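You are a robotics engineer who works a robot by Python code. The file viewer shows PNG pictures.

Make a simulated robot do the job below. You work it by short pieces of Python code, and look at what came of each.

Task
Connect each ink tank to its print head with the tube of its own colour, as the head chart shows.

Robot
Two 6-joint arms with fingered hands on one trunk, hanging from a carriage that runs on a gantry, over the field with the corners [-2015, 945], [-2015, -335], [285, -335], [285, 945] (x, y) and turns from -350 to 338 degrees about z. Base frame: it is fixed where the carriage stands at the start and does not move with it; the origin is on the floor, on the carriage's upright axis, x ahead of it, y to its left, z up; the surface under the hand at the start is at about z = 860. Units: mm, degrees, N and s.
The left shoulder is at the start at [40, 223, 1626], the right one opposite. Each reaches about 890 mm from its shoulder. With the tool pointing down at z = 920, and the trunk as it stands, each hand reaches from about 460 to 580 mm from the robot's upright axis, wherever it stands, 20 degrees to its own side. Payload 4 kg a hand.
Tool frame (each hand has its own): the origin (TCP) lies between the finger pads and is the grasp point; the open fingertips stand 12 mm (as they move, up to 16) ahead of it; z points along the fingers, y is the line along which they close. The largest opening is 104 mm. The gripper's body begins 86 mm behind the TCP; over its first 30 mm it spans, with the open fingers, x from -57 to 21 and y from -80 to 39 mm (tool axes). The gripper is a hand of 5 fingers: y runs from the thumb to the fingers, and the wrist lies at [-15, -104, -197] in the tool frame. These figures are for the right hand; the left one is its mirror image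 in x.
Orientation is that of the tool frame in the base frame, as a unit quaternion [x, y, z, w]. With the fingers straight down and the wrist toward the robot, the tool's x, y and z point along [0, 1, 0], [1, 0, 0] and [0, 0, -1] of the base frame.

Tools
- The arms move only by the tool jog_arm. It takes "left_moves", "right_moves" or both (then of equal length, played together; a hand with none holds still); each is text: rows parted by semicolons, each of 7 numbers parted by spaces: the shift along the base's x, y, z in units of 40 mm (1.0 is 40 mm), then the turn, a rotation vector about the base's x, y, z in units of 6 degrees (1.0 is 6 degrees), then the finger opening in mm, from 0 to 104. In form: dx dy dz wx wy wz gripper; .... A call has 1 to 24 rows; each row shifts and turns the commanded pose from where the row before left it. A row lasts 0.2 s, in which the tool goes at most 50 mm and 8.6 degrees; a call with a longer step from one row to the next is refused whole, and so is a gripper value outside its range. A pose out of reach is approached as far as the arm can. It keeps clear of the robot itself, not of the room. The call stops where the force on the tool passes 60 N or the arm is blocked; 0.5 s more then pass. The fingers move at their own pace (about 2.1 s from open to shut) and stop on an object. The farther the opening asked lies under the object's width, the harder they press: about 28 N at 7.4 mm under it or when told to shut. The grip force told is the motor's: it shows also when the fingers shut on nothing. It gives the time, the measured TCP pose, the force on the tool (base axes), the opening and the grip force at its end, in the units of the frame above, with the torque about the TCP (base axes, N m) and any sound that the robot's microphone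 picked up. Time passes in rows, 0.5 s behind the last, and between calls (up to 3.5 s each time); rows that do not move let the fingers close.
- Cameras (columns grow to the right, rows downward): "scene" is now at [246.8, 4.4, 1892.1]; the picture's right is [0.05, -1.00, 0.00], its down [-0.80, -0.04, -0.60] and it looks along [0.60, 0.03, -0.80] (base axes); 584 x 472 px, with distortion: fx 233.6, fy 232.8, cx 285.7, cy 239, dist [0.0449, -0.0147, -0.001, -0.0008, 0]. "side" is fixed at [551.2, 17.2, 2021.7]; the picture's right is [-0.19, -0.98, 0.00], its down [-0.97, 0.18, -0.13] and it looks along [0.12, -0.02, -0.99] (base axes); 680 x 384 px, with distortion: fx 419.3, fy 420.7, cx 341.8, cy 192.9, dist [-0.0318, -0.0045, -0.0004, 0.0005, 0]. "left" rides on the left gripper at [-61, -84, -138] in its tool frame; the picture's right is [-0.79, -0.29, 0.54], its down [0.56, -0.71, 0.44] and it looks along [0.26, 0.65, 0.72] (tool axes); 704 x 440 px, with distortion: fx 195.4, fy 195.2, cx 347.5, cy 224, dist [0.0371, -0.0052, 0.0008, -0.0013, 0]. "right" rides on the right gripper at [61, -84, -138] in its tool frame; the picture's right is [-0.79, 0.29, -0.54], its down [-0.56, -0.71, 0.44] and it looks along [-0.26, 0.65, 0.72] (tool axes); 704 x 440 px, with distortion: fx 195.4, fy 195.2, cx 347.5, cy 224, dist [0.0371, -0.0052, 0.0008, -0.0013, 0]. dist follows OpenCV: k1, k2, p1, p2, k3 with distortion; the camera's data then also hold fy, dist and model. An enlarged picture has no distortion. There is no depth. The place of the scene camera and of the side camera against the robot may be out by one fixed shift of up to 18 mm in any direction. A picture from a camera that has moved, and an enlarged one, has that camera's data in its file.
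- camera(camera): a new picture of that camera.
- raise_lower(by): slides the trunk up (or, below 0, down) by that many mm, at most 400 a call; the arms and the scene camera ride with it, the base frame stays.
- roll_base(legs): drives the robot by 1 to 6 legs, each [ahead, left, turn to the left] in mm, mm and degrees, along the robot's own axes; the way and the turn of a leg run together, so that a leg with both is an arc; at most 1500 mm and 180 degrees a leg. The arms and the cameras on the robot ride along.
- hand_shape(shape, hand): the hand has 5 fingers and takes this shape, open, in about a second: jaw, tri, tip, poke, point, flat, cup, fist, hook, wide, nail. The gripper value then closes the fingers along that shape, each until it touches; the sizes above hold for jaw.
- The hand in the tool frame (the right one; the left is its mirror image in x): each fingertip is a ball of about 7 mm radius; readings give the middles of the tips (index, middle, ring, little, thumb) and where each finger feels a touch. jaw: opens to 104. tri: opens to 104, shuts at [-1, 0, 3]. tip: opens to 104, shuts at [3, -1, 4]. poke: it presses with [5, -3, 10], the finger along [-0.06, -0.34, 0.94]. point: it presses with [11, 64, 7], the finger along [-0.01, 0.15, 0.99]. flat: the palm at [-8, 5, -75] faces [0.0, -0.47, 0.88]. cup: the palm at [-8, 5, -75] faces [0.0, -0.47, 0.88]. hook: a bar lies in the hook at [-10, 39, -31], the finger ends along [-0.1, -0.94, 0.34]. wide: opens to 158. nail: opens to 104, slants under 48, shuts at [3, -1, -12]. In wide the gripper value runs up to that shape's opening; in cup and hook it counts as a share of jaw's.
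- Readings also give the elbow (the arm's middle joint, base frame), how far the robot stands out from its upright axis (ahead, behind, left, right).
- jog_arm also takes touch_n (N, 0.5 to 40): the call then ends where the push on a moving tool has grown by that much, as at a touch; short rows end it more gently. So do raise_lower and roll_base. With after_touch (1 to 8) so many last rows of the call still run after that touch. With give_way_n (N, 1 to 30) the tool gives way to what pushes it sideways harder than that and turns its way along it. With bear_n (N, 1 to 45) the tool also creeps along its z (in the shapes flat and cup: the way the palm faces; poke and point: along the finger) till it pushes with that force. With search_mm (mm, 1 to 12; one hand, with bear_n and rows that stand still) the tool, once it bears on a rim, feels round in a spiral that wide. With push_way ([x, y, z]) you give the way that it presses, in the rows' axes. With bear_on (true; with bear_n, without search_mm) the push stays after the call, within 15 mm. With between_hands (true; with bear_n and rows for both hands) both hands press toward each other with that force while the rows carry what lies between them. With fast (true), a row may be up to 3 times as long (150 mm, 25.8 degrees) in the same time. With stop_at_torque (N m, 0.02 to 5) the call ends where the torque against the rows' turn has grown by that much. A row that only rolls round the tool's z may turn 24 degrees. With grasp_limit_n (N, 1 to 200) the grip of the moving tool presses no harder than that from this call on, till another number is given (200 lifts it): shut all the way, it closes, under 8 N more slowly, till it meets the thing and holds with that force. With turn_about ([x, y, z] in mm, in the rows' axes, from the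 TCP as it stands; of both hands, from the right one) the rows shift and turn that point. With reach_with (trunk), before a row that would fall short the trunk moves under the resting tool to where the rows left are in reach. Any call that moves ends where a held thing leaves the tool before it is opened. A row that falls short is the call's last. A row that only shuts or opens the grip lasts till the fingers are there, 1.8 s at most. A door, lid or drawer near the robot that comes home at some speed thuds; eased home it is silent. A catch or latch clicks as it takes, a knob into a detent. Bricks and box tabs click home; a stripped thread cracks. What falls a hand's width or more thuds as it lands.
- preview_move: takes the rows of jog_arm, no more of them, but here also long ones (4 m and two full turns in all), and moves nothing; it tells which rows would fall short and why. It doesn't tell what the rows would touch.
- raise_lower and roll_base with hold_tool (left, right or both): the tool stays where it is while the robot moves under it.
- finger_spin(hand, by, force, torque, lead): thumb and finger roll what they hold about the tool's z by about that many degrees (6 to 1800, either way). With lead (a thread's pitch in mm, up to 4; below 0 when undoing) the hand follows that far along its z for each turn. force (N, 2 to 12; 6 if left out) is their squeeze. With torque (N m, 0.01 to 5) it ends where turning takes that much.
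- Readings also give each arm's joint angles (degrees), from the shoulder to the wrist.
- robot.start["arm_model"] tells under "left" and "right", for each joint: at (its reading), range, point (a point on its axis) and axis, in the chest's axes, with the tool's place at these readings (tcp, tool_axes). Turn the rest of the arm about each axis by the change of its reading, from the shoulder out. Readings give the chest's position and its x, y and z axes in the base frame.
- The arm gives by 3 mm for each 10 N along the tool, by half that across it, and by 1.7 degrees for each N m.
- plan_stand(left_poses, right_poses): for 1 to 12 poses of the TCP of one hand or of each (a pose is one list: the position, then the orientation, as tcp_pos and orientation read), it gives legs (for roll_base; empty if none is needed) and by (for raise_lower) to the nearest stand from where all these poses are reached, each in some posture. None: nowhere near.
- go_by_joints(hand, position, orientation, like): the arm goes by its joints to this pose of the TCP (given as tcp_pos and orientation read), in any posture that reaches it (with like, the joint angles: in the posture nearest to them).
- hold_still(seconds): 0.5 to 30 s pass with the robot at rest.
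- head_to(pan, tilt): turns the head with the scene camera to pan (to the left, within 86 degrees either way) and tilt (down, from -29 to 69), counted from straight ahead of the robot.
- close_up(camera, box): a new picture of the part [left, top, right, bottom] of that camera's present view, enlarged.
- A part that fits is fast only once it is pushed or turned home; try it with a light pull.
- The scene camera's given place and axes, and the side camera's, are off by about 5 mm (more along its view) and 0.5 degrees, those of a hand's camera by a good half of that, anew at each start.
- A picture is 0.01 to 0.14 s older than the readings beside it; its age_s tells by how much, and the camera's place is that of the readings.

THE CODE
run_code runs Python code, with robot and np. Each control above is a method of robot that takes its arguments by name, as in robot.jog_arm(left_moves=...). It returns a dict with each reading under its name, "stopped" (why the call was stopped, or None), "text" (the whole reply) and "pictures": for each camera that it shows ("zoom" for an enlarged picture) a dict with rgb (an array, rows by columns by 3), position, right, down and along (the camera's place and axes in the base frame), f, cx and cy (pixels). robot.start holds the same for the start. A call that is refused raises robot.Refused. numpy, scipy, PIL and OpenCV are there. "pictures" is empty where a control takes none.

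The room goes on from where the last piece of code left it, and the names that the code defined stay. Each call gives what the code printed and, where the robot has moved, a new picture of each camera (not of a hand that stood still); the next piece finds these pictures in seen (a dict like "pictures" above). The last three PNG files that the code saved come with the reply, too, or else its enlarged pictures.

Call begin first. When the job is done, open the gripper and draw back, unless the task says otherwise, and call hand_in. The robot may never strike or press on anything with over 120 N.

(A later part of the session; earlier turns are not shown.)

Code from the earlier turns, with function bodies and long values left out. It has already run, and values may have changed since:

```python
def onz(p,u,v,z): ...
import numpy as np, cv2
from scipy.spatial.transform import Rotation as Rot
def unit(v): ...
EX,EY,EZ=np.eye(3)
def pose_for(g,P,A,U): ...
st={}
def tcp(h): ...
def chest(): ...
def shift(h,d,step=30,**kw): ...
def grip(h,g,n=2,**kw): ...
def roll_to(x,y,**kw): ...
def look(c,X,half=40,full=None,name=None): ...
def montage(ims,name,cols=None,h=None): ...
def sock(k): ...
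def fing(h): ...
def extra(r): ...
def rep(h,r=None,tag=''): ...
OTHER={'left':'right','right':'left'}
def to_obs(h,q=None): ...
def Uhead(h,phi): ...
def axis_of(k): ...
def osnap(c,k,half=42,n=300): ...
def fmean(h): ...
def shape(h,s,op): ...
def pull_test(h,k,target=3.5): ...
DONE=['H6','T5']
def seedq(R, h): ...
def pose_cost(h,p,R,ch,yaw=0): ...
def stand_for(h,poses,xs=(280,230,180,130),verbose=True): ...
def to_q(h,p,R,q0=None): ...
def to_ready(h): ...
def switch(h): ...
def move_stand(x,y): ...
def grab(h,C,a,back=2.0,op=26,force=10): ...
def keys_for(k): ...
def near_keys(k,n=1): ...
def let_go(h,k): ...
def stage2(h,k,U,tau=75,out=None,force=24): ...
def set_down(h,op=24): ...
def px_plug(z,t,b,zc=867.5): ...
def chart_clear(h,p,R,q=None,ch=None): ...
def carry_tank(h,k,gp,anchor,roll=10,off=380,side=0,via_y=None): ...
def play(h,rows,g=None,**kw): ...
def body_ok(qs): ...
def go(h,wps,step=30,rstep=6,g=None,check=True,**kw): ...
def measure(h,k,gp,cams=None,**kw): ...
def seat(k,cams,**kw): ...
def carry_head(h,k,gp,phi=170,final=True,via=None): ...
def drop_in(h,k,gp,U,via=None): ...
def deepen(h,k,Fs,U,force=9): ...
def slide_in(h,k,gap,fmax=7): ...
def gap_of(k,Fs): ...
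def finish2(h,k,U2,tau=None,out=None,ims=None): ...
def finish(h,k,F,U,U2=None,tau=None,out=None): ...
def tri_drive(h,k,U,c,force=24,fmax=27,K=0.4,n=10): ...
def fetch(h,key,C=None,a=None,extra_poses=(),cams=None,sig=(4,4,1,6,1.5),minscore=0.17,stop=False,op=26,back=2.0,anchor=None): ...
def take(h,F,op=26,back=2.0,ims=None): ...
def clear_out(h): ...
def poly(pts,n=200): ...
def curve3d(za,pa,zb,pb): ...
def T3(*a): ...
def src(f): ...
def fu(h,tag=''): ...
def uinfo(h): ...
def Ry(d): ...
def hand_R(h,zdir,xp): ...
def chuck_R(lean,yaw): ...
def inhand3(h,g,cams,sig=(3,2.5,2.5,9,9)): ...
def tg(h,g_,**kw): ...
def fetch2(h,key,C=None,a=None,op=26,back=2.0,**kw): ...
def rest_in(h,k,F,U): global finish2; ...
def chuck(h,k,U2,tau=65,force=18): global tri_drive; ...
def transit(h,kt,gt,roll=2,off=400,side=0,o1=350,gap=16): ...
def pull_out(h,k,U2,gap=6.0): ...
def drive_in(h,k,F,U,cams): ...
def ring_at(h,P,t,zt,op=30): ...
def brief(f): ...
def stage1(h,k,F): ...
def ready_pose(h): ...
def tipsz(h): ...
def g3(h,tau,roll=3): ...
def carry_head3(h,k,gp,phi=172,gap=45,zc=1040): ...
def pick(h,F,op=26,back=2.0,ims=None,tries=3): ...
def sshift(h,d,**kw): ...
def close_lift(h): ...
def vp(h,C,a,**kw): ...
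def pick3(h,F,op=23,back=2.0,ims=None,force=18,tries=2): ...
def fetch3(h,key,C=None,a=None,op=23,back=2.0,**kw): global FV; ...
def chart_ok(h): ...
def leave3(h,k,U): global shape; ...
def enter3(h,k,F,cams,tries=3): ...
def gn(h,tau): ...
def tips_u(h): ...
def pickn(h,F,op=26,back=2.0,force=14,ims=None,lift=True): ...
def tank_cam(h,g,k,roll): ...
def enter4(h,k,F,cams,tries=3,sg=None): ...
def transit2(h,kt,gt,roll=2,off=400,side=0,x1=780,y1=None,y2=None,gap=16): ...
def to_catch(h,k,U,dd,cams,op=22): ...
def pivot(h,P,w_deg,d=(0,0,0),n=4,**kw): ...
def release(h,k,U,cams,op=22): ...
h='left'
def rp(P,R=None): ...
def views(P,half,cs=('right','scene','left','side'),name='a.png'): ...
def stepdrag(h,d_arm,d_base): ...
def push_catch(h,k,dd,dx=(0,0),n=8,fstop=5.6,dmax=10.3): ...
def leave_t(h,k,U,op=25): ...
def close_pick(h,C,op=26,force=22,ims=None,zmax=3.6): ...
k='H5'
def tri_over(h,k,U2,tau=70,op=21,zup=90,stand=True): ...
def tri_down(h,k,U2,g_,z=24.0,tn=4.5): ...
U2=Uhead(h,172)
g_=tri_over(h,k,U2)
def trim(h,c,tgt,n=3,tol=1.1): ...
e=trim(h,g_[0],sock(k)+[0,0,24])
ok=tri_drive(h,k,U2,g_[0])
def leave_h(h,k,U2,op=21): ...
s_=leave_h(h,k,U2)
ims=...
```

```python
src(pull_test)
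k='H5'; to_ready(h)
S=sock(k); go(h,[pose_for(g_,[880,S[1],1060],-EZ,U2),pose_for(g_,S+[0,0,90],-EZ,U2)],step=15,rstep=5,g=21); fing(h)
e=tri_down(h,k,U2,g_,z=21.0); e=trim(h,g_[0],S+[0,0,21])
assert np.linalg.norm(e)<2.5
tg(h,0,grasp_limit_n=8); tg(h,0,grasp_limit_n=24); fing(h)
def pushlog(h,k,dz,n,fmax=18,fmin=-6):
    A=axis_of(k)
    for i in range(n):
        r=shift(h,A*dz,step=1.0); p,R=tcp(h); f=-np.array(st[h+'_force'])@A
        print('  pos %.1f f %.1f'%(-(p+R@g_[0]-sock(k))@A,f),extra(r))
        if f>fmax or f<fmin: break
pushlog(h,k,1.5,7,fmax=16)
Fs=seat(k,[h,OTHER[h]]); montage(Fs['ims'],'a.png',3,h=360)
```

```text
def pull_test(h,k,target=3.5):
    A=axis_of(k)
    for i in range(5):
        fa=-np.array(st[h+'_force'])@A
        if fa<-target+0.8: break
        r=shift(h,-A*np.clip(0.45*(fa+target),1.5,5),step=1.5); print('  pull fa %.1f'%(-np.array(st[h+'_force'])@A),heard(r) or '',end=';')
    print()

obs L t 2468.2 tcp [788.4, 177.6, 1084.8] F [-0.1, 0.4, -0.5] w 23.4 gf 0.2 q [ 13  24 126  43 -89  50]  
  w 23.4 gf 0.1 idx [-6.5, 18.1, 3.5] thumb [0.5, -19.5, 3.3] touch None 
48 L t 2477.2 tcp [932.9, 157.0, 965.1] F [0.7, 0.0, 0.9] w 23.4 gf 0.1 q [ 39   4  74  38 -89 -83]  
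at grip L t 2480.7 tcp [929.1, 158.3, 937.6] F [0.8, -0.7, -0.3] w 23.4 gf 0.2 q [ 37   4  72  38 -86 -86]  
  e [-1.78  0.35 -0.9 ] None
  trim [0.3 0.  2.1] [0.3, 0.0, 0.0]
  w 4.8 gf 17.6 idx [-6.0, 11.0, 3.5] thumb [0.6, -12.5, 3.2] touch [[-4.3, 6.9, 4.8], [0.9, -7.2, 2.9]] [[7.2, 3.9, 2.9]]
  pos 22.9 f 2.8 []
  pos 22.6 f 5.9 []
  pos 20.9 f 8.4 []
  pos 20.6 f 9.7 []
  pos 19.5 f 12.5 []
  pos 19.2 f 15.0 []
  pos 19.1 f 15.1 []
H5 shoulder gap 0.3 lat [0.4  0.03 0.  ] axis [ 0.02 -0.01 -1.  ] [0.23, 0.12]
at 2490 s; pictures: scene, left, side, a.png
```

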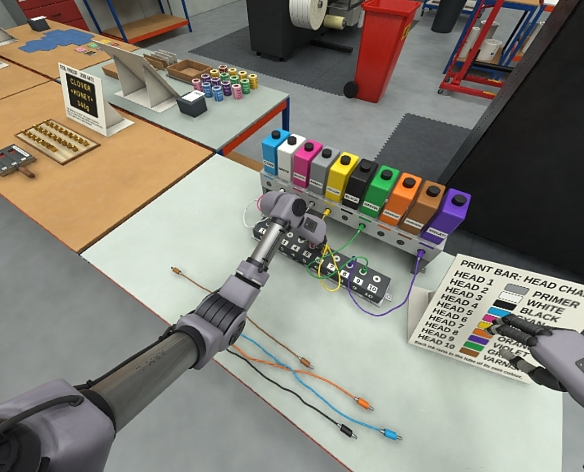

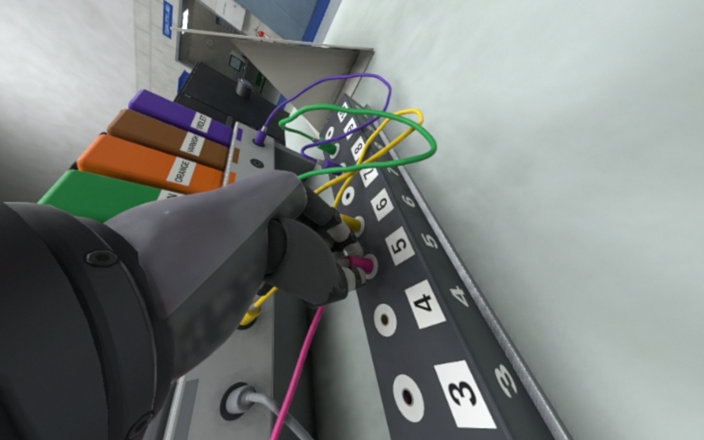

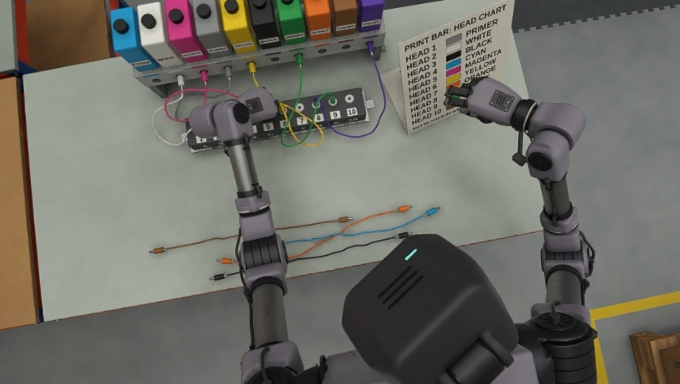

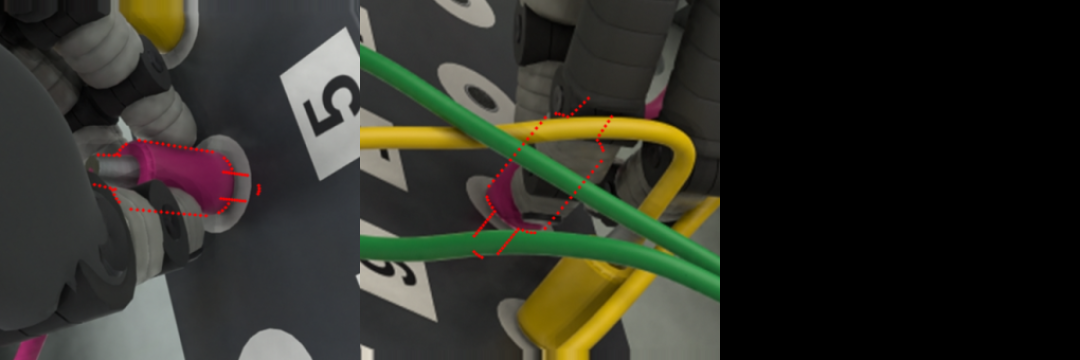

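```python
pushlog(h,k,-2.0,9,fmax=30,fmin=-6.5)
Fs=seat(k,[h,OTHER[h]])
pushlog(h,k,2.0,9,fmax=14)
shift(h,[0,0,3],step=1); rep(h)
s_=leave_h(h,k,U2)
if not s_: clear_out(h)
```

```text
pos 19.3 f 11.6 []
  pos 18.1 f 7.8 []
  pos 18.2 f 6.2 []
  pos 18.5 f 1.5 []
  pos 19.5 f 0.1 []
  pos 21.2 f -2.9 []
  pos 21.5 f -5.7 []
  pos 23.9 f -10.1 []
H5 shoulder gap 3.0 lat [-0.05 -0.12  0.  ] axis [ 0.03  0.01 -1.  ] [0.26, 0.13]
  pos 24.0 f -7.8 []
 L t 2497.5 tcp [932.2, 158.6, 945.7] F [-1.0, -0.8, -2.6] w 0.6 gf 23.9 q [ 38   4  72  38 -87 -85]  
open L t 2498.9 tcp [932.6, 159.5, 946.8] F [0.2, -0.3, 0.2] w 22.5 gf 0.1 q [ 38   4  72  38 -87 -85]  
 L t 2501.3 tcp [929.6, 159.2, 977.2] F [0.1, -0.3, 0.9] w 22.5 gf 0.0 q [ 39   5  76  38 -91 -82]  
H5 shoulder gap 7.7 lat [ 0.1  -0.27  0.  ] axis [ 0.01  0.03 -1.  ] [0.42, 0.31]
 L t 2503.2 tcp [930.8, 158.1, 1010.3] F [0.3, -0.6, 0.0] w 22.5 gf 0.0 q [ 41   5  80  38 -95 -79]  
 L t 2505.3 tcp [921.7, 155.8, 1050.5] F [0.8, 0.2, 0.3] w 22.5 gf 0.1 q [  42    5   86   39 -100  -75]  
obs L t 2509.8 tcp [790.6, 180.5, 1085.3] F [0.4, -0.8, -0.5] w 22.5 gf 0.0 q [ 13  24 126  44 -88  50]
at 2510 s; pictures: scene, left, side, a.png
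```

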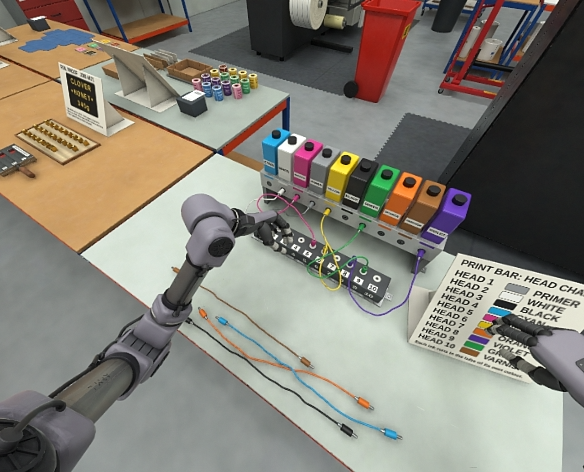

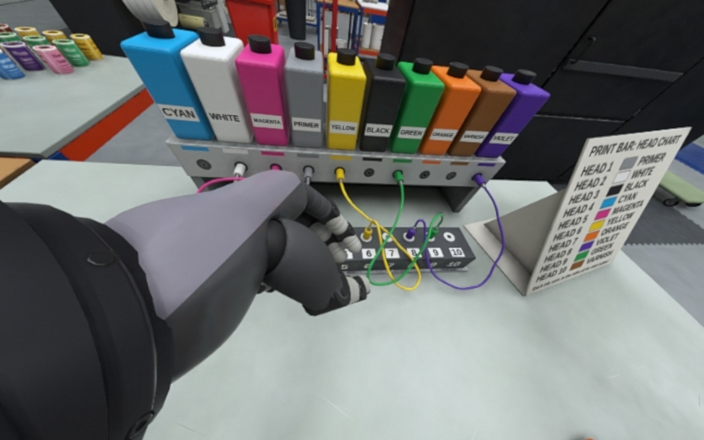

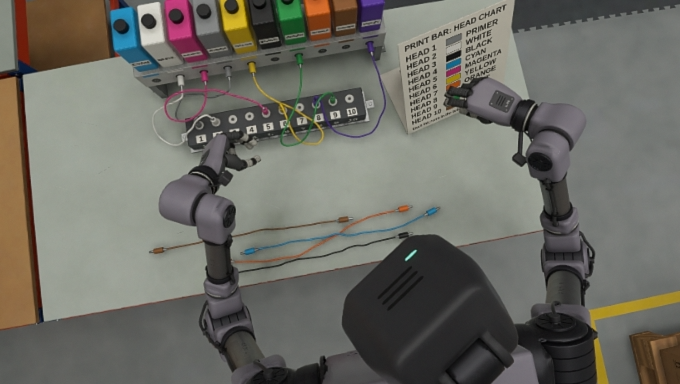

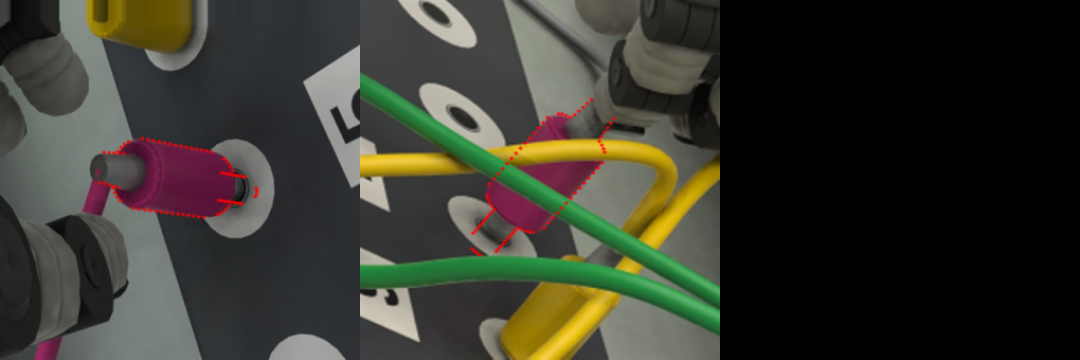

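```python
DONE.remove('H5')
go(h,[pose_for(g_,[880,S[1],1060],-EZ,U2),pose_for(g_,S+[0,0,90],-EZ,U2)],step=15,rstep=5,g=22); fing(h)
e=tri_down(h,k,U2,g_,z=25.0); e=trim(h,g_[0],S+[0,0,25])
assert np.linalg.norm(e)<2.6
ok=tri_drive(h,k,U2,g_[0]); print('snap',ok)
def press_home(h,k,f=13,n=5):
    A=axis_of(k)
    for i in range(n):
        fa=-np.array(st[h+'_force'])@A
        if fa>f: break
        r=shift(h,A*1.5,step=1.0); print('  home f %.1f'%(-np.array(st[h+'_force'])@A),extra(r),end=';')
    fa=-np.array(st[h+'_force'])@A
    shift(h,-A*np.clip(0.25*fa,0,3.5),step=1.5); print('  eased %.1f'%(-np.array(st[h+'_force'])@A))
if ok:
    press_home(h,k); DONE.append(k)
    s_=leave_h(h,k,U2)
    if not s_: clear_out(h)
```

```text
w 22.9 gf 0.1 idx [-7.3, 17.5, 4.2] thumb [0.4, -18.7, 2.8] touch None 
48 L t 2518.3 tcp [931.2, 156.8, 964.4] F [0.1, 1.0, 1.0] w 22.9 gf 0.1 q [ 38   4  75  38 -89 -83]  
at grip L t 2521.4 tcp [930.4, 157.5, 944.0] F [0.2, -0.2, -0.3] w 23.0 gf 0.0 q [ 37   4  73  38 -86 -85]  
  e [-0.46 -0.44  1.52] None
  trim [-0.2 -0.2 -0.9] [0.3, 1.1, 1.3]
  soft fa 0.4 fu 1.0 ft 0.2 | back 23.6 u 0.4 t -0.1 | Mu -34 Mt -24 | th [-0.8, -11.7, 3.0] touch xx--x gf 10  
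  firm fa 0.7 fu 0.2 ft 1.0 | back 23.6 u 0.7 t -0.1 | Mu 30 Mt 7 | th [0.4, -10.4, 2.8] touch xx--x gf 24  
  push fa 6.4 fu 2.2 ft 0.5 | back 22.7 u -1.3 t 0.2 | Mu 10 Mt 6 | th [0.4, -10.4, 2.8] touch xx--x gf 24  
  push fa 9.5 fu 2.9 ft 0.6 | back 19.7 u -1.8 t -0.6 | Mu 58 Mt -23 | th [0.4, -10.4, 2.8] touch xx--x gf 24  
  push fa 12.4 fu 4.5 ft 0.2 | back 20.3 u -1.9 t 0.7 | Mu 71 Mt -61 | th [0.4, -10.4, 2.8] touch xx--x gf 24  
  push fa 9.6 fu 1.8 ft -1.4 | back 15.6 u -1.0 t 0.4 | Mu 34 Mt -65 | th [1.1, -10.0, 2.8] touch xx--x gf 24  
  push fa 16.2 fu 3.4 ft -0.3 | back 15.2 u -1.2 t 0.5 | Mu 58 Mt -19 | th [1.1, -10.0, 2.8] touch xx--x gf 24  
  push fa 20.1 fu 5.7 ft -1.8 | back 16.4 u -0.7 t 0.7 | Mu 64 Mt -64 | th [0.1, -10.5, 2.6] touch xx--x gf 25  
  push fa 23.5 fu 4.5 ft -2.8 | back 16.1 u -0.6 t 1.2 | Mu 20 Mt -48 | th [1.2, -9.4, 3.2] touch xx--x gf 24  
  push fa 28.0 fu 6.2 ft -3.0 | back 13.8 u 0.1 t 1.6 | Mu -5 Mt 8 | th [1.5, -9.1, 2.5] touch xx--x gf 24  
snap False
at 2532 s; pictures: scene, left, side
```

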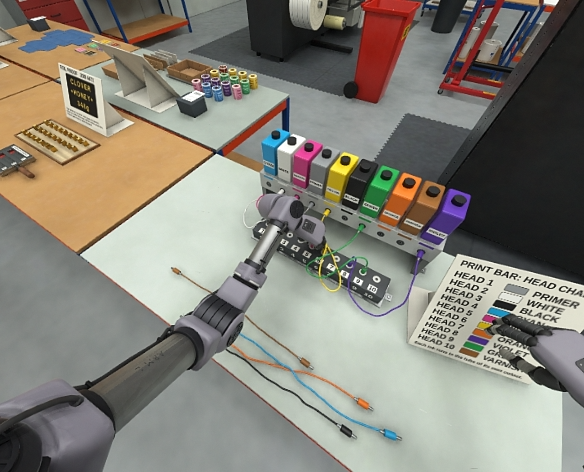

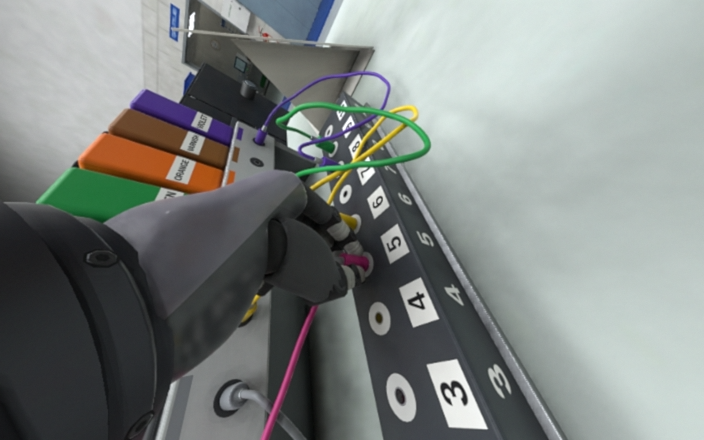

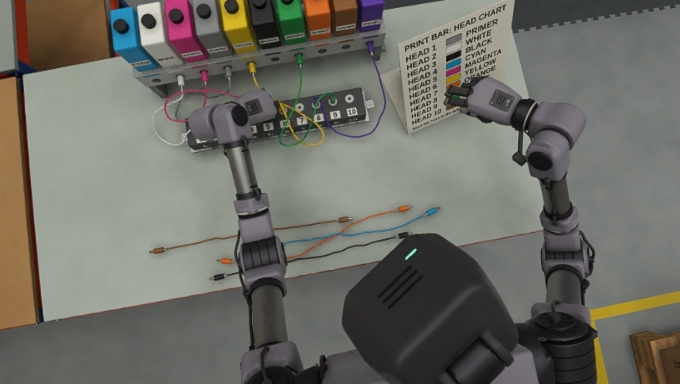

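```python
for i in range(4):
    fa=st[h+'_force'][2]
    if fa<4: break
    shift(h,[0,0,np.clip(0.3*(fa-2),1,5)],step=1.5); rep(h)
Fs=seat(k,[h,OTHER[h]]); montage(Fs['ims'],'a.png',3,h=360)
```

```text
L t 2533.0 tcp [930.1, 159.5, 931.6] F [0.3, -3.0, 19.1] w 3.3 gf 23.7 q [ 36   5  72  39 -84 -86]  
 L t 2534.0 tcp [930.6, 160.3, 932.1] F [2.2, -3.4, 8.1] w 3.2 gf 24.1 q [ 37   5  72  39 -85 -86]  
 L t 2534.5 tcp [930.5, 160.3, 932.2] F [3.8, -3.1, 7.8] w 3.2 gf 23.7 q [ 37   5  72  39 -85 -86]  
 L t 2535.0 tcp [930.3, 160.3, 932.5] F [5.0, -1.7, 4.1] w 3.0 gf 24.1 q [ 37   5  72  39 -85 -86]  
H5 shoulder gap -0.2 lat [-0.22  0.14  0.  ] axis [-0.04  0.02 -1.  ] [0.18, 0.1]
at 2535 s; pictures: scene, side, a.png
```

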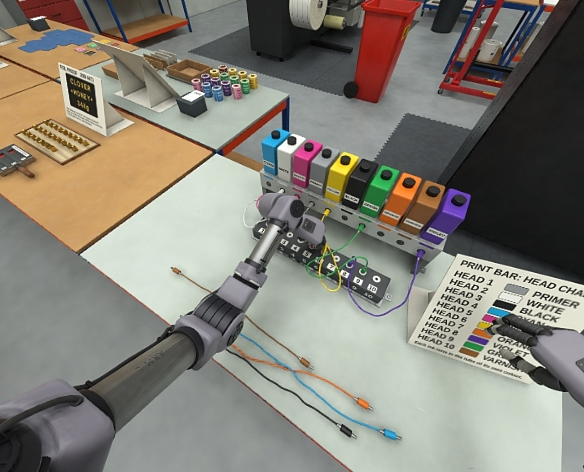

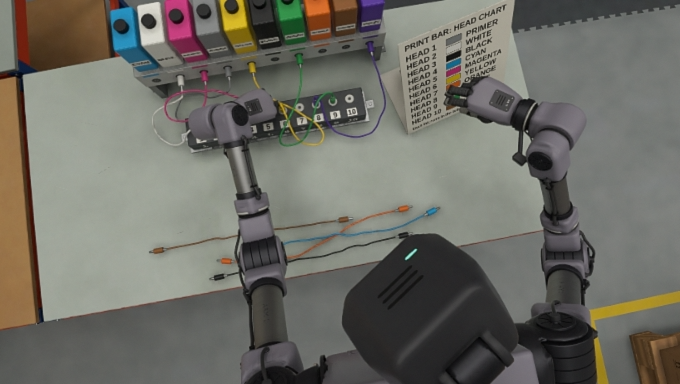

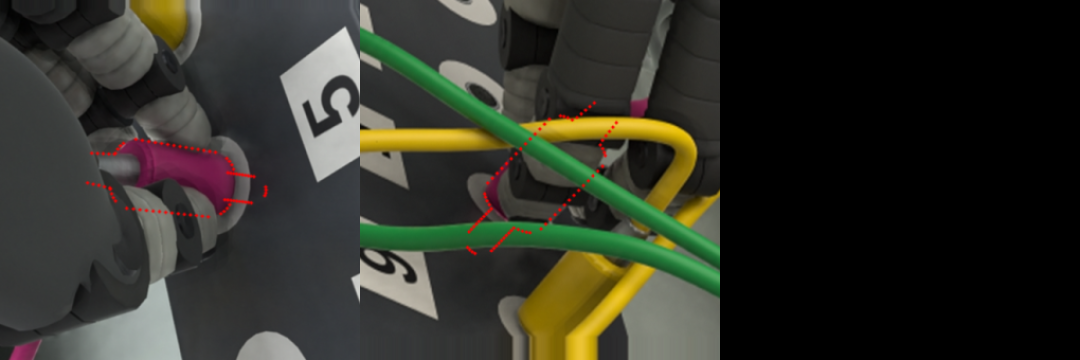

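```python
shift(h,[1.0,-0.5,0],step=1)
pushlog(h,k,-1.2,10,fmax=99,fmin=-5.8)
Fs=seat(k,[h,OTHER[h]])
pushlog(h,k,1.6,12,fmax=12,fmin=-99)
assert st[h+'_force'][2]>8
shift(h,[0,0,2.0],step=1); rep(h)
DONE.append(k)
s_=leave_h(h,k,U2)
if not s_: clear_out(h)
```

```text
pos 15.0 f 2.8 []
  pos 16.3 f 0.6 []
  pos 16.5 f -0.7 []
  pos 16.6 f 0.5 []
  pos 16.8 f -1.6 []
  pos 16.6 f 0.1 []
  pos 16.7 f -1.6 []
  pos 16.9 f -3.0 []
  pos 17.5 f -5.6 []
  pos 17.8 f -7.0 []
H5 shoulder gap -0.4 lat [-0.7  -0.01  0.  ] axis [ 0.02  0.04 -1.  ] [0.17, 0.1]
  pos 17.6 f -3.5 []
  pos 17.5 f -1.9 []
  pos 17.4 f 0.1 []
  pos 17.2 f 0.6 []
  pos 17.0 f 0.4 []
  pos 17.0 f 1.5 []
  pos 16.7 f 6.1 []
  pos 15.6 f 9.5 []
  pos 15.1 f 11.3 []
  pos 15.9 f 13.4 []
 L t 2546.9 tcp [930.7, 161.2, 933.6] F [0.9, -0.9, 9.6] w 1.7 gf 23.8 q [ 37   5  71  39 -85 -86]  
open L t 2549.4 tcp [930.1, 160.4, 933.4] F [0.0, 2.1, 0.3] w 22.4 gf 0.2 q [ 37   5  71  39 -85 -86]  
 L t 2551.5 tcp [929.6, 162.5, 957.7] F [-0.3, 0.0, -0.4] w 21.6 gf 0.0 q [ 38   5  75  39 -88 -84]  
H5 shoulder gap 0.1 lat [ 0.62 -0.58  0.  ] axis [ 0.08 -0.03 -1.  ] [0.44, 0.16]
 L t 2553.3 tcp [928.5, 162.9, 992.0] F [-0.7, 0.4, -0.4] w 21.6 gf 0.2 q [ 39   5  79  39 -92 -80]  
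 L t 2555.4 tcp [918.0, 160.7, 1031.9] F [-0.2, 0.9, 0.2] w 21.6 gf 0.0 q [ 39   6  86  40 -98 -76]  
obs L t 2560.3 tcp [793.0, 175.4, 1086.7] F [0.5, -0.5, 0.3] w 21.6 gf 0.0 q [ 14  23 126  43 -89  50]
at 2560 s; pictures: scene, left, side, a.png
```

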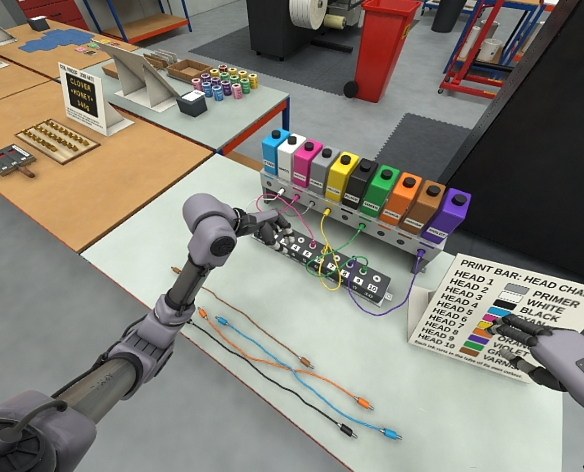

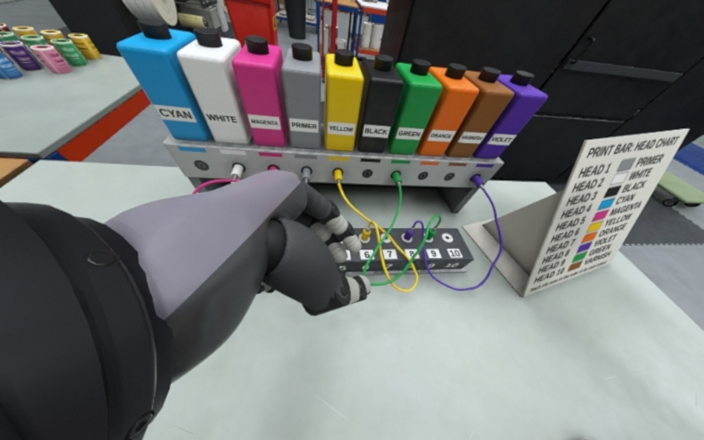

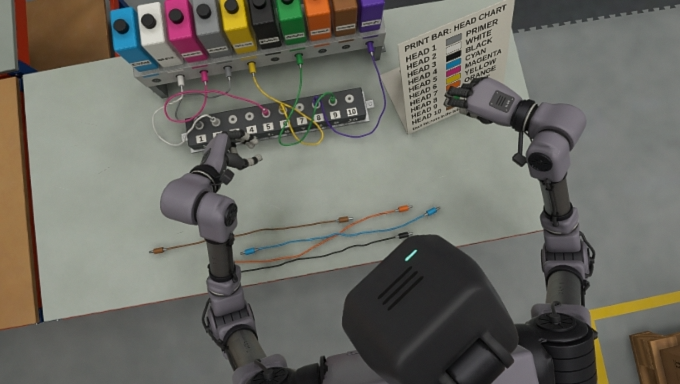

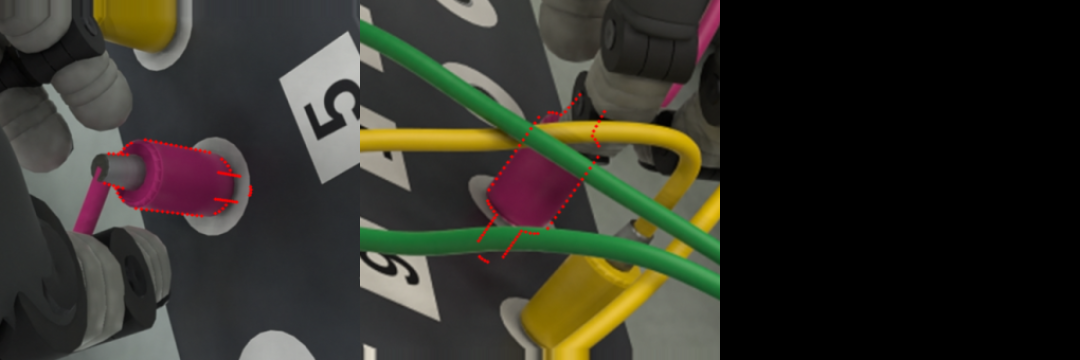

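```python
_pull_test_old=pull_test
def pull_test(h,k,target=None): press_home(h,k,f=11)
h='right'
shape(h,'nail',26)
FV=None
FV=fetch(h,'cyanL',stop=True,op=26)[0]
print(FV['C'],FV['a'],FV['score']); rep(h)
zz=look(h,FV['C'],90,name='b.png'); montage(FV['ims'],'a.png',3,h=300)
```

```text
obs L t 2567.3 tcp [801.1, 172.4, 1119.2] F [-0.2, 0.8, -0.4] w 21.6 gf 0.1 q [ 14  33 126  66 -71 -27]  
stand 3.5 130 457 [[-7, 1, 111, 21, -67, 17], [-5, 15, 122, 30, -76, 29], [1, 20, 132, 34, -89, 39]]
obs R t 2572.6 tcp [791.1, -295.1, 1085.9] F [-0.2, 0.6, -0.5] w 26.1 gf 0.0 q [ 13  24 126  44 -88  50]  
rolled [128.4, 460.4, 1345.1] [129.5, 461.4, 0.1] None []
plug [578.02 269.02 867.69] dir 93.6 pitch -0.1 score [0.56, 0.49] off [1.6  0.78]
STOPPED after view
[578.02 269.02 867.69] [-0.06  1.   -0.  ] [0.56, 0.49]
 R t 2577.9 tcp [585.3, 218.9, 939.7] F [-0.4, -0.4, -0.9] w 26.1 gf 0.1 q [ -4  17 122  32 -76  30]
at 2578 s; pictures: scene, right, left, side, b.png, a.png
```

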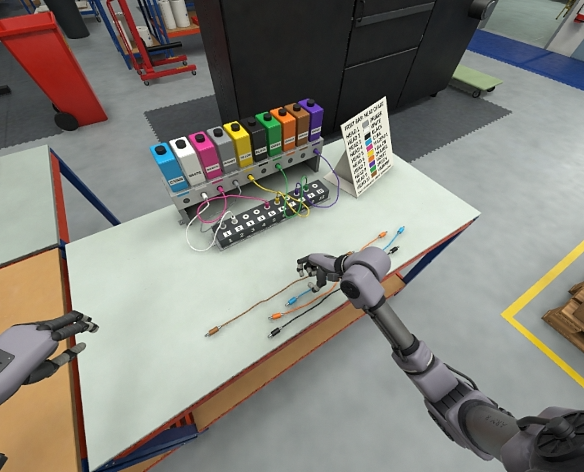

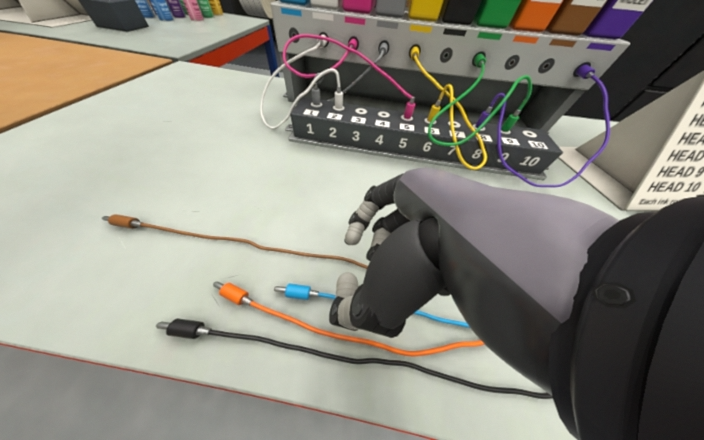

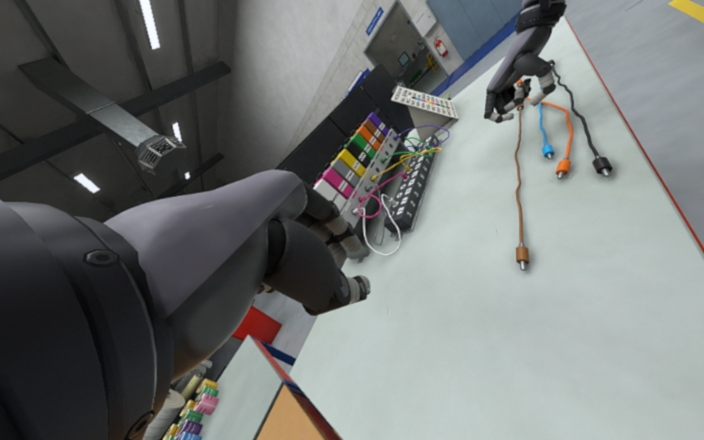

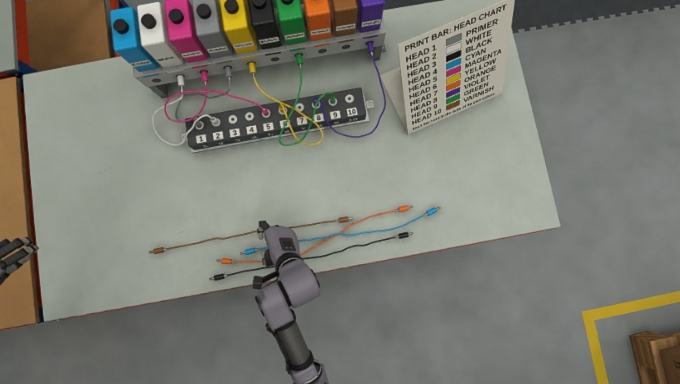

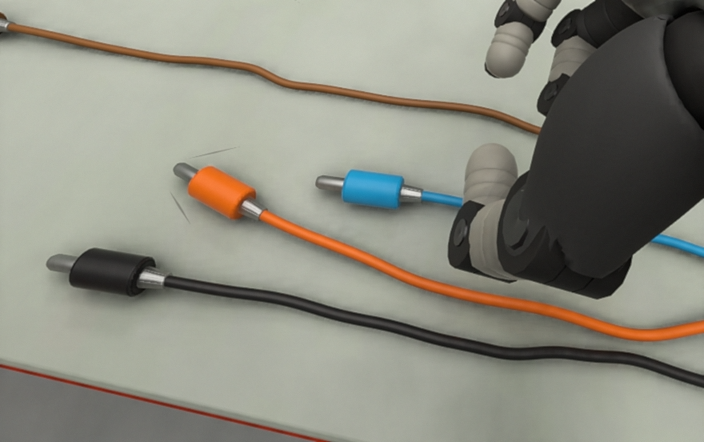

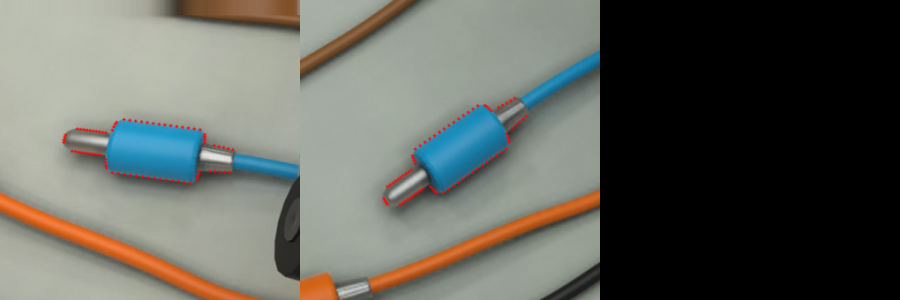

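```python
a=unit(FV['a']*[1,1,0]); lat=np.cross(a,EZ)
for nm,pts in (('orange',[(262,213),(320,240),(370,260),(410,277),(450,290),(500,301)]),('brown',[(300,86),(380,98),(450,106),(500,116)])):
    print(nm,[ (round(float((P-FV['C'])@a)),round(float((P-FV['C'])@lat))) for P in [onz(zz,*u,862.3) for u in pts]])
```

```text
orange [(49, -16), (19, -24), (-5, -29), (-24, -34), (-42, -36), (-64, -38)]
brown [(55, 51), (10, 50), (-28, 51), (-55, 48)]
at 2578 s; pictures: none, as the robot has not moved
```

```python
gp,ims=pickn(h,FV,op=22,ims=FV['ims'],force=22); fing(h)
```

```text
down R t 2582.5 tcp [579.4, 269.8, 855.5] F [0.5, 0.3, 2.5] w 22.0 gf 0.2 q [ -7   1 111  21 -66  19] touch row 11 
  pinch-C [ 0.8  -0.22  0.75]
  w 22.0 gf 0.2 idx [6.7, 17.7, -11.2] thumb [0.3, -19.0, -13.5] touch [None, [-4.8, -13.6, -6.0]] []
  tips z idx 867.0 mid 891.8 th 868.7 F [-0.7, 0.6, 3.1] touch [False, False, False, False, True] w 22.5 gf 0.1
  tips z idx 869.4 mid 898.2 th 869.0 F [-1.5, 0.0, 2.1] touch [True, False, False, False, True] w 11.1 gf 4.2
  w 8.9 gf 10.1 idx [7.7, 9.1, -11.3] thumb [-0.9, -13.5, -12.4] touch [[4.0, 4.4, -11.5], [0.4, -7.9, -11.2]] []
inhand dC(a,lat,u) [ 2.   -0.32 -0.52] yaw,pitch [5.84 2.55] score [0.45, 0.33] off [1.27 0.27]
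  plug beyond tips -0.3
  w 8.9 gf 10.1 idx [7.7, 9.1, -11.3] thumb [-0.9, -13.5, -12.4] touch [[4.0, 4.4, -11.5], [0.4, -7.9, -11.2]] []
at 2587 s; pictures: scene, right, side, a.png
```

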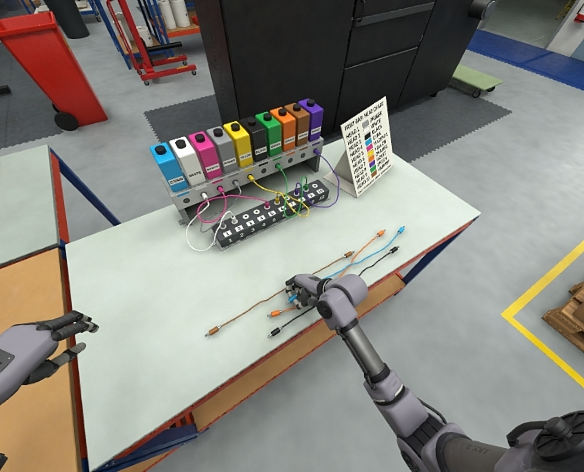

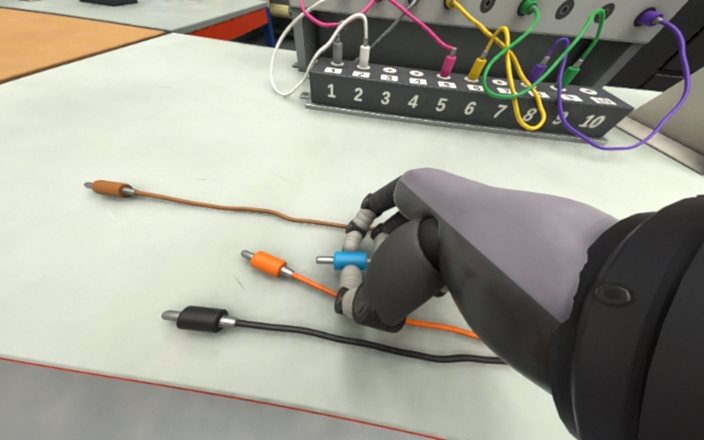

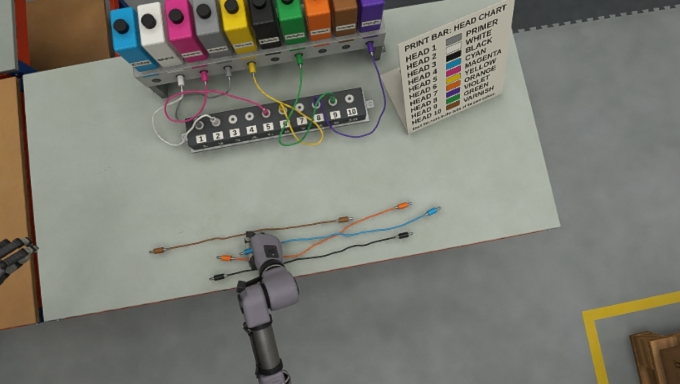

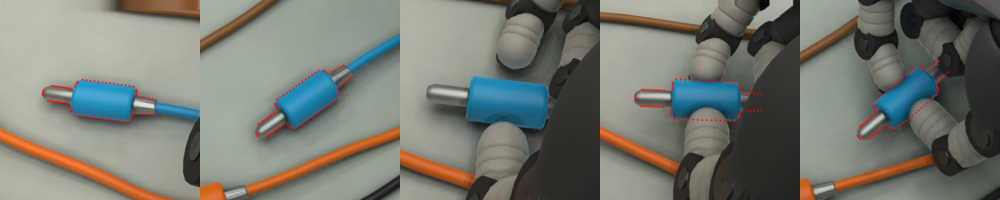

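```python
a0=tcp(h)[1]@gp[1]
def ori(t,phi=180):
    # blend from level (a=+y,u=z) to tip-down
    R0=pose_for(gp,[0,0,0],unit(a0*[1,1,0]),EZ)[1]; R1=pose_for(gp,[0,0,0],-EZ,Uhead(h,phi))[1]
    return Rot.from_rotvec(t*Rot.from_matrix(R1@R0.T).as_rotvec()).as_matrix()@R0
def pp(P,R): return (np.array(P,float)-R@gp[0],R)
r=go(h,[pp([585,250,950],ori(0.05))],step=10,rstep=4)
roll_to(30,460,hold_tool=h); rep(h)
r=go(h,[pp([590,205,1030],ori(0.25)),pp([592,110,1175],ori(0.7)),pp([592,40,1235],ori(1.0))],step=14,rstep=4); rep(h); fing(h)
```

```text
rolled [29.3, 460.7, 1343.9] [27.3, 459.2, 0.4] None []
 R t 2592.0 tcp [586.6, 250.9, 939.7] F [-0.6, 0.0, -0.7] w 8.8 gf 10.4 q [ 12   2 104  18 -75  17]  
 R t 2599.1 tcp [603.5, 40.3, 1233.6] F [-1.1, -0.5, -0.1] w 6.8 gf 9.3 q [  10   79  106  131  -34 -106]  
  w 6.8 gf 9.3 idx [7.5, 8.8, -12.5] thumb [0.1, -14.2, -12.9] touch [[5.5, 5.4, -9.9], [1.6, -8.5, -9.9]] []
at 2599 s; pictures: scene, right, left, side
```

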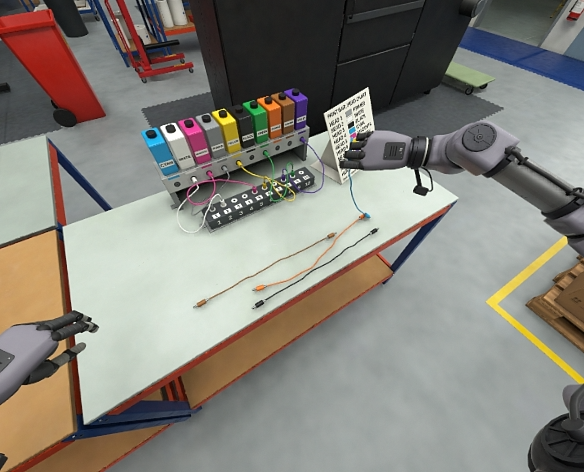

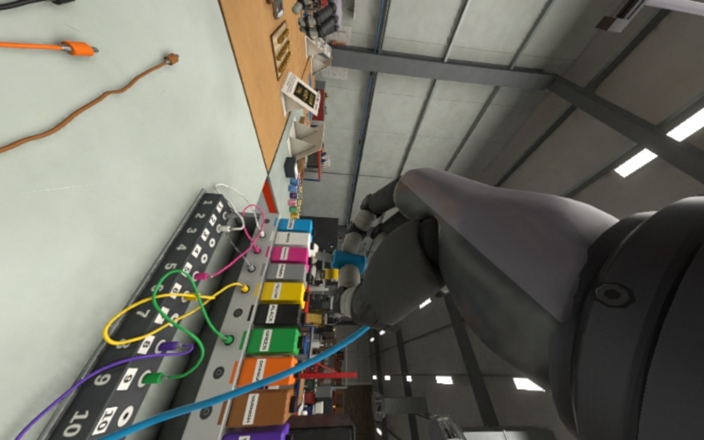

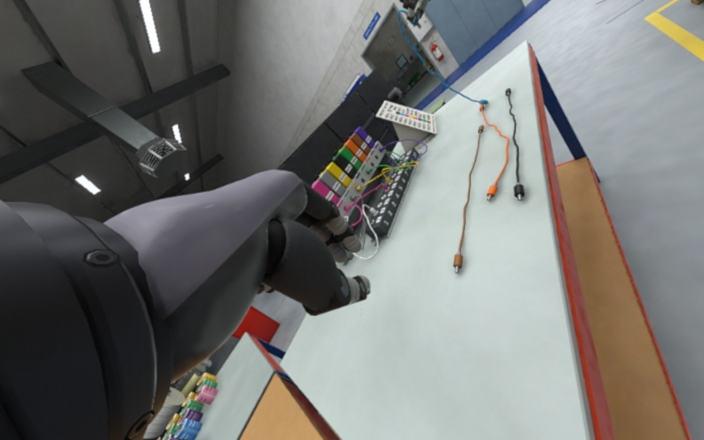

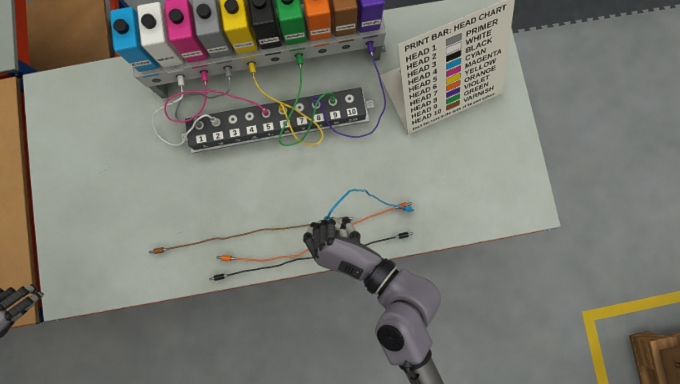

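```python
cp,_=chest(); shift(h,[20,40,30],step=10); roll_to(cp[0],cp[1]-160); rep(h)
shift(h,[10,40,85],step=10); rep(h); fing(h)
zz=views([630,-130,930],130,cs=('left','scene','side'))
```

```text
rolled [30.4, 302.4, 1344.8] [28.3, 303.2, -0.1] None []
 R t 2603.3 tcp [626.3, -78.6, 1264.8] F [-0.2, -0.2, -0.6] w 7.2 gf 9.9 q [ 21  64 112 101 -43 -82]  
 R t 2605.8 tcp [634.5, -37.9, 1351.0] F [0.2, 0.5, -0.3] w 7.5 gf 9.8 q [ 39  51 114  84 -62 -66]  
  w 7.5 gf 9.8 idx [7.5, 8.8, -12.5] thumb [0.3, -13.4, -13.3] touch [[3.6, 4.9, -8.8], [1.0, -9.0, -10.9]] []
at 2608 s; pictures: scene, right, left, side, a.png
```

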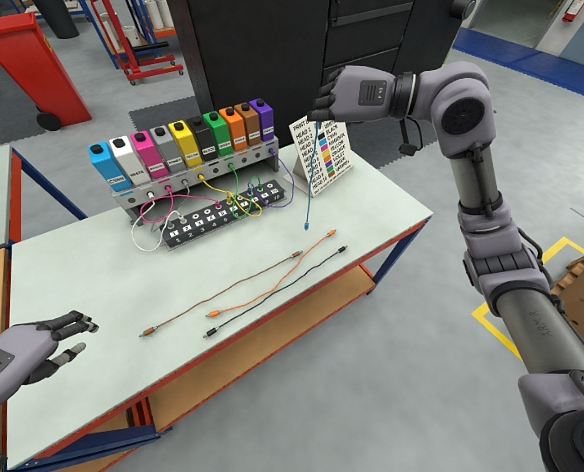

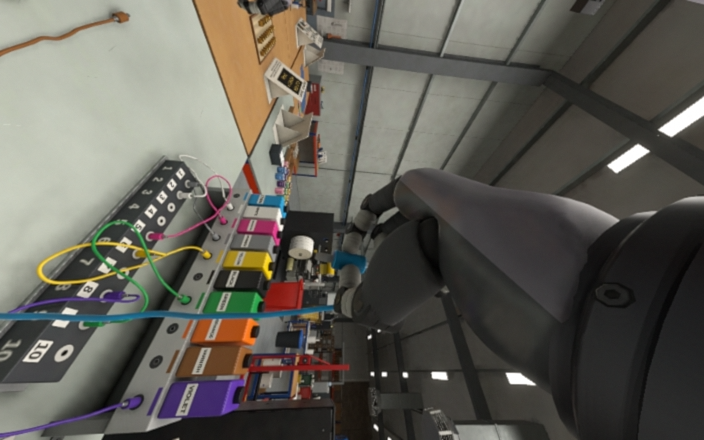

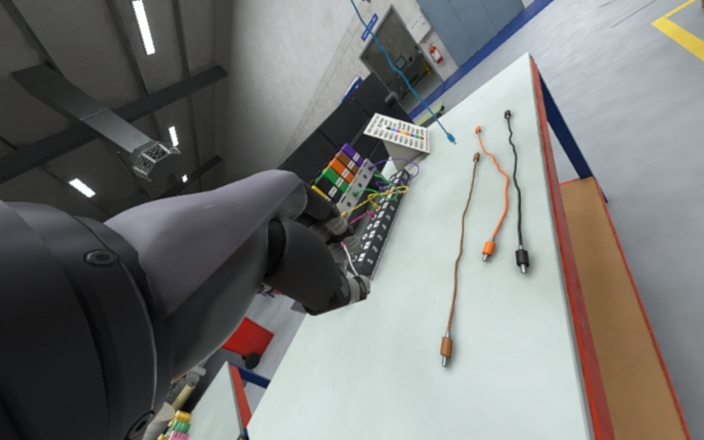

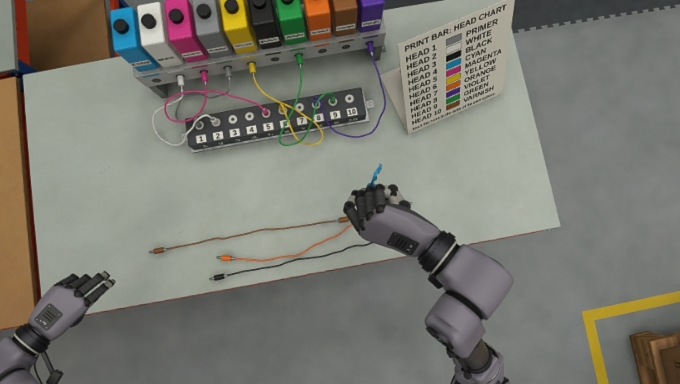

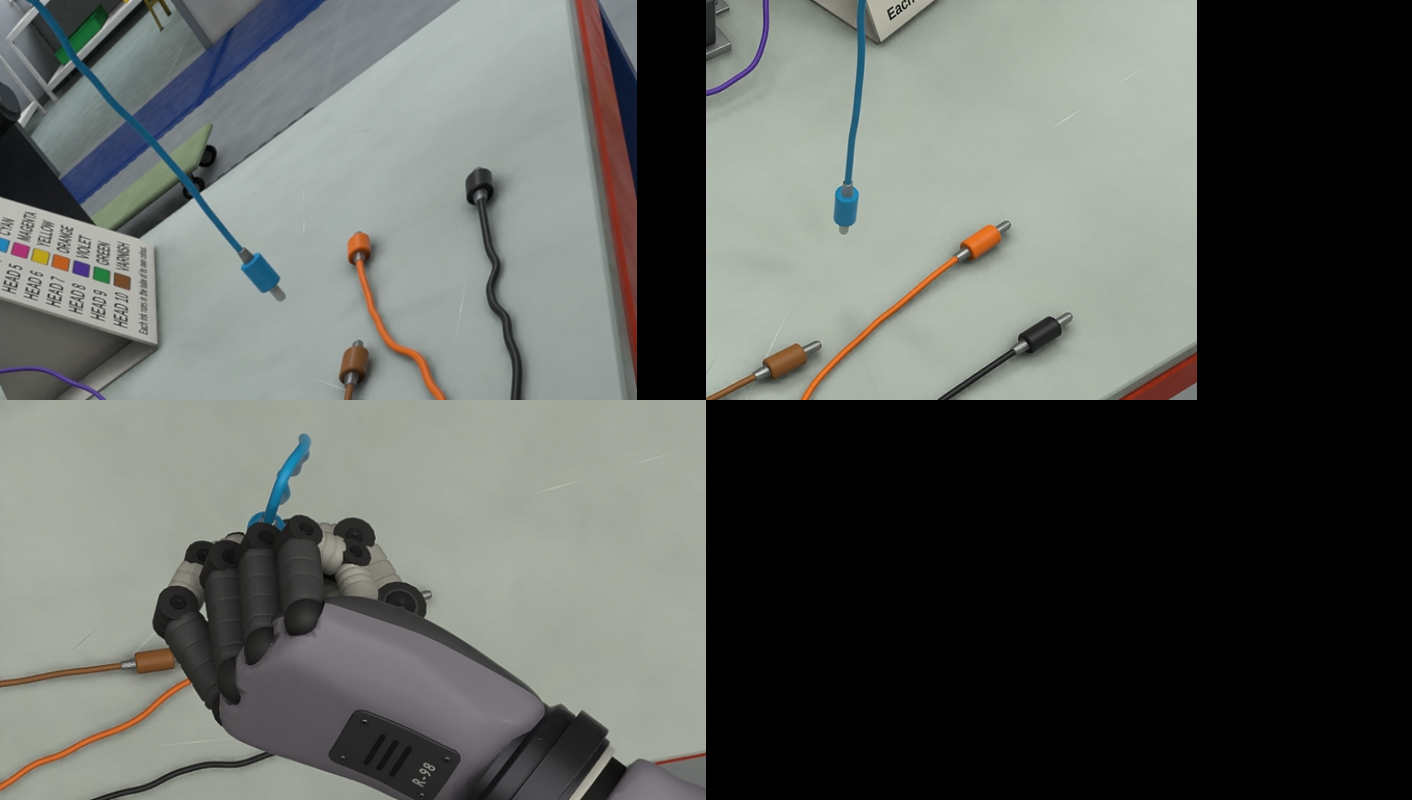

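```python
Fi=inhand3(h,gp,[h,'scene'],sig=(2,1.5,1.5,4,7)); ims=list(Fi['ims'])
stepdrag(h,[0,0,0.1],(82,-85))
shift(h,[0,0,-38],step=6)
stepdrag(h,[0,10,-15],(55,100))
stepdrag(h,[10,10,-65],(55,100))
stepdrag(h,[15,-10,-100],(58,100)); fing(h)
montage(ims,'a.png',2,h=300)
```

```text
inhand3 [array([ 2.49, -3.69, -8.91]), array([ 0.93, -0.25,  0.27]), array([ 0.28, -0.01, -0.96])] [0.41, 0.24] [-0.76  0.01]
rolled [110.7, 217.7, 1344.8] [111.2, 219.1, -0.1] None []
 R t 2610.5 tcp [718.2, -120.7, 1349.4] F [-0.1, -0.2, 0.4] w 7.5 gf 9.6 q [ 39  50 114  84 -62 -66]  
rolled [167.0, 318.5, 1344.2] [166.9, 319.6, -0.1] None []
 R t 2615.5 tcp [773.1, -10.5, 1298.6] F [-0.1, 0.4, -0.5] w 7.5 gf 10.0 q [ 31  50 116  82 -56 -69]  
rolled [221.1, 418.9, 1345.4] [217.5, 419.1, -0.0] None []
 R t 2619.7 tcp [836.8, 100.4, 1234.0] F [0.2, -0.2, 0.2] w 7.5 gf 10.2 q [ 24  45 115  79 -53 -75]  
rolled [280.5, 517.5, 1343.8] [279.6, 518.6, -0.1] None []
 R t 2624.5 tcp [912.1, 187.3, 1133.2] F [0.5, 0.5, -0.6] w 7.5 gf 9.4 q [ 18  40 106  84 -48 -92]  
  w 7.5 gf 9.4 idx [7.5, 8.8, -12.5] thumb [-0.3, -14.1, -13.5] touch [[4.0, 3.5, -9.2], [0.9, -8.4, -9.8]] []
at 2624 s; pictures: scene, right, left, side, a.png
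```

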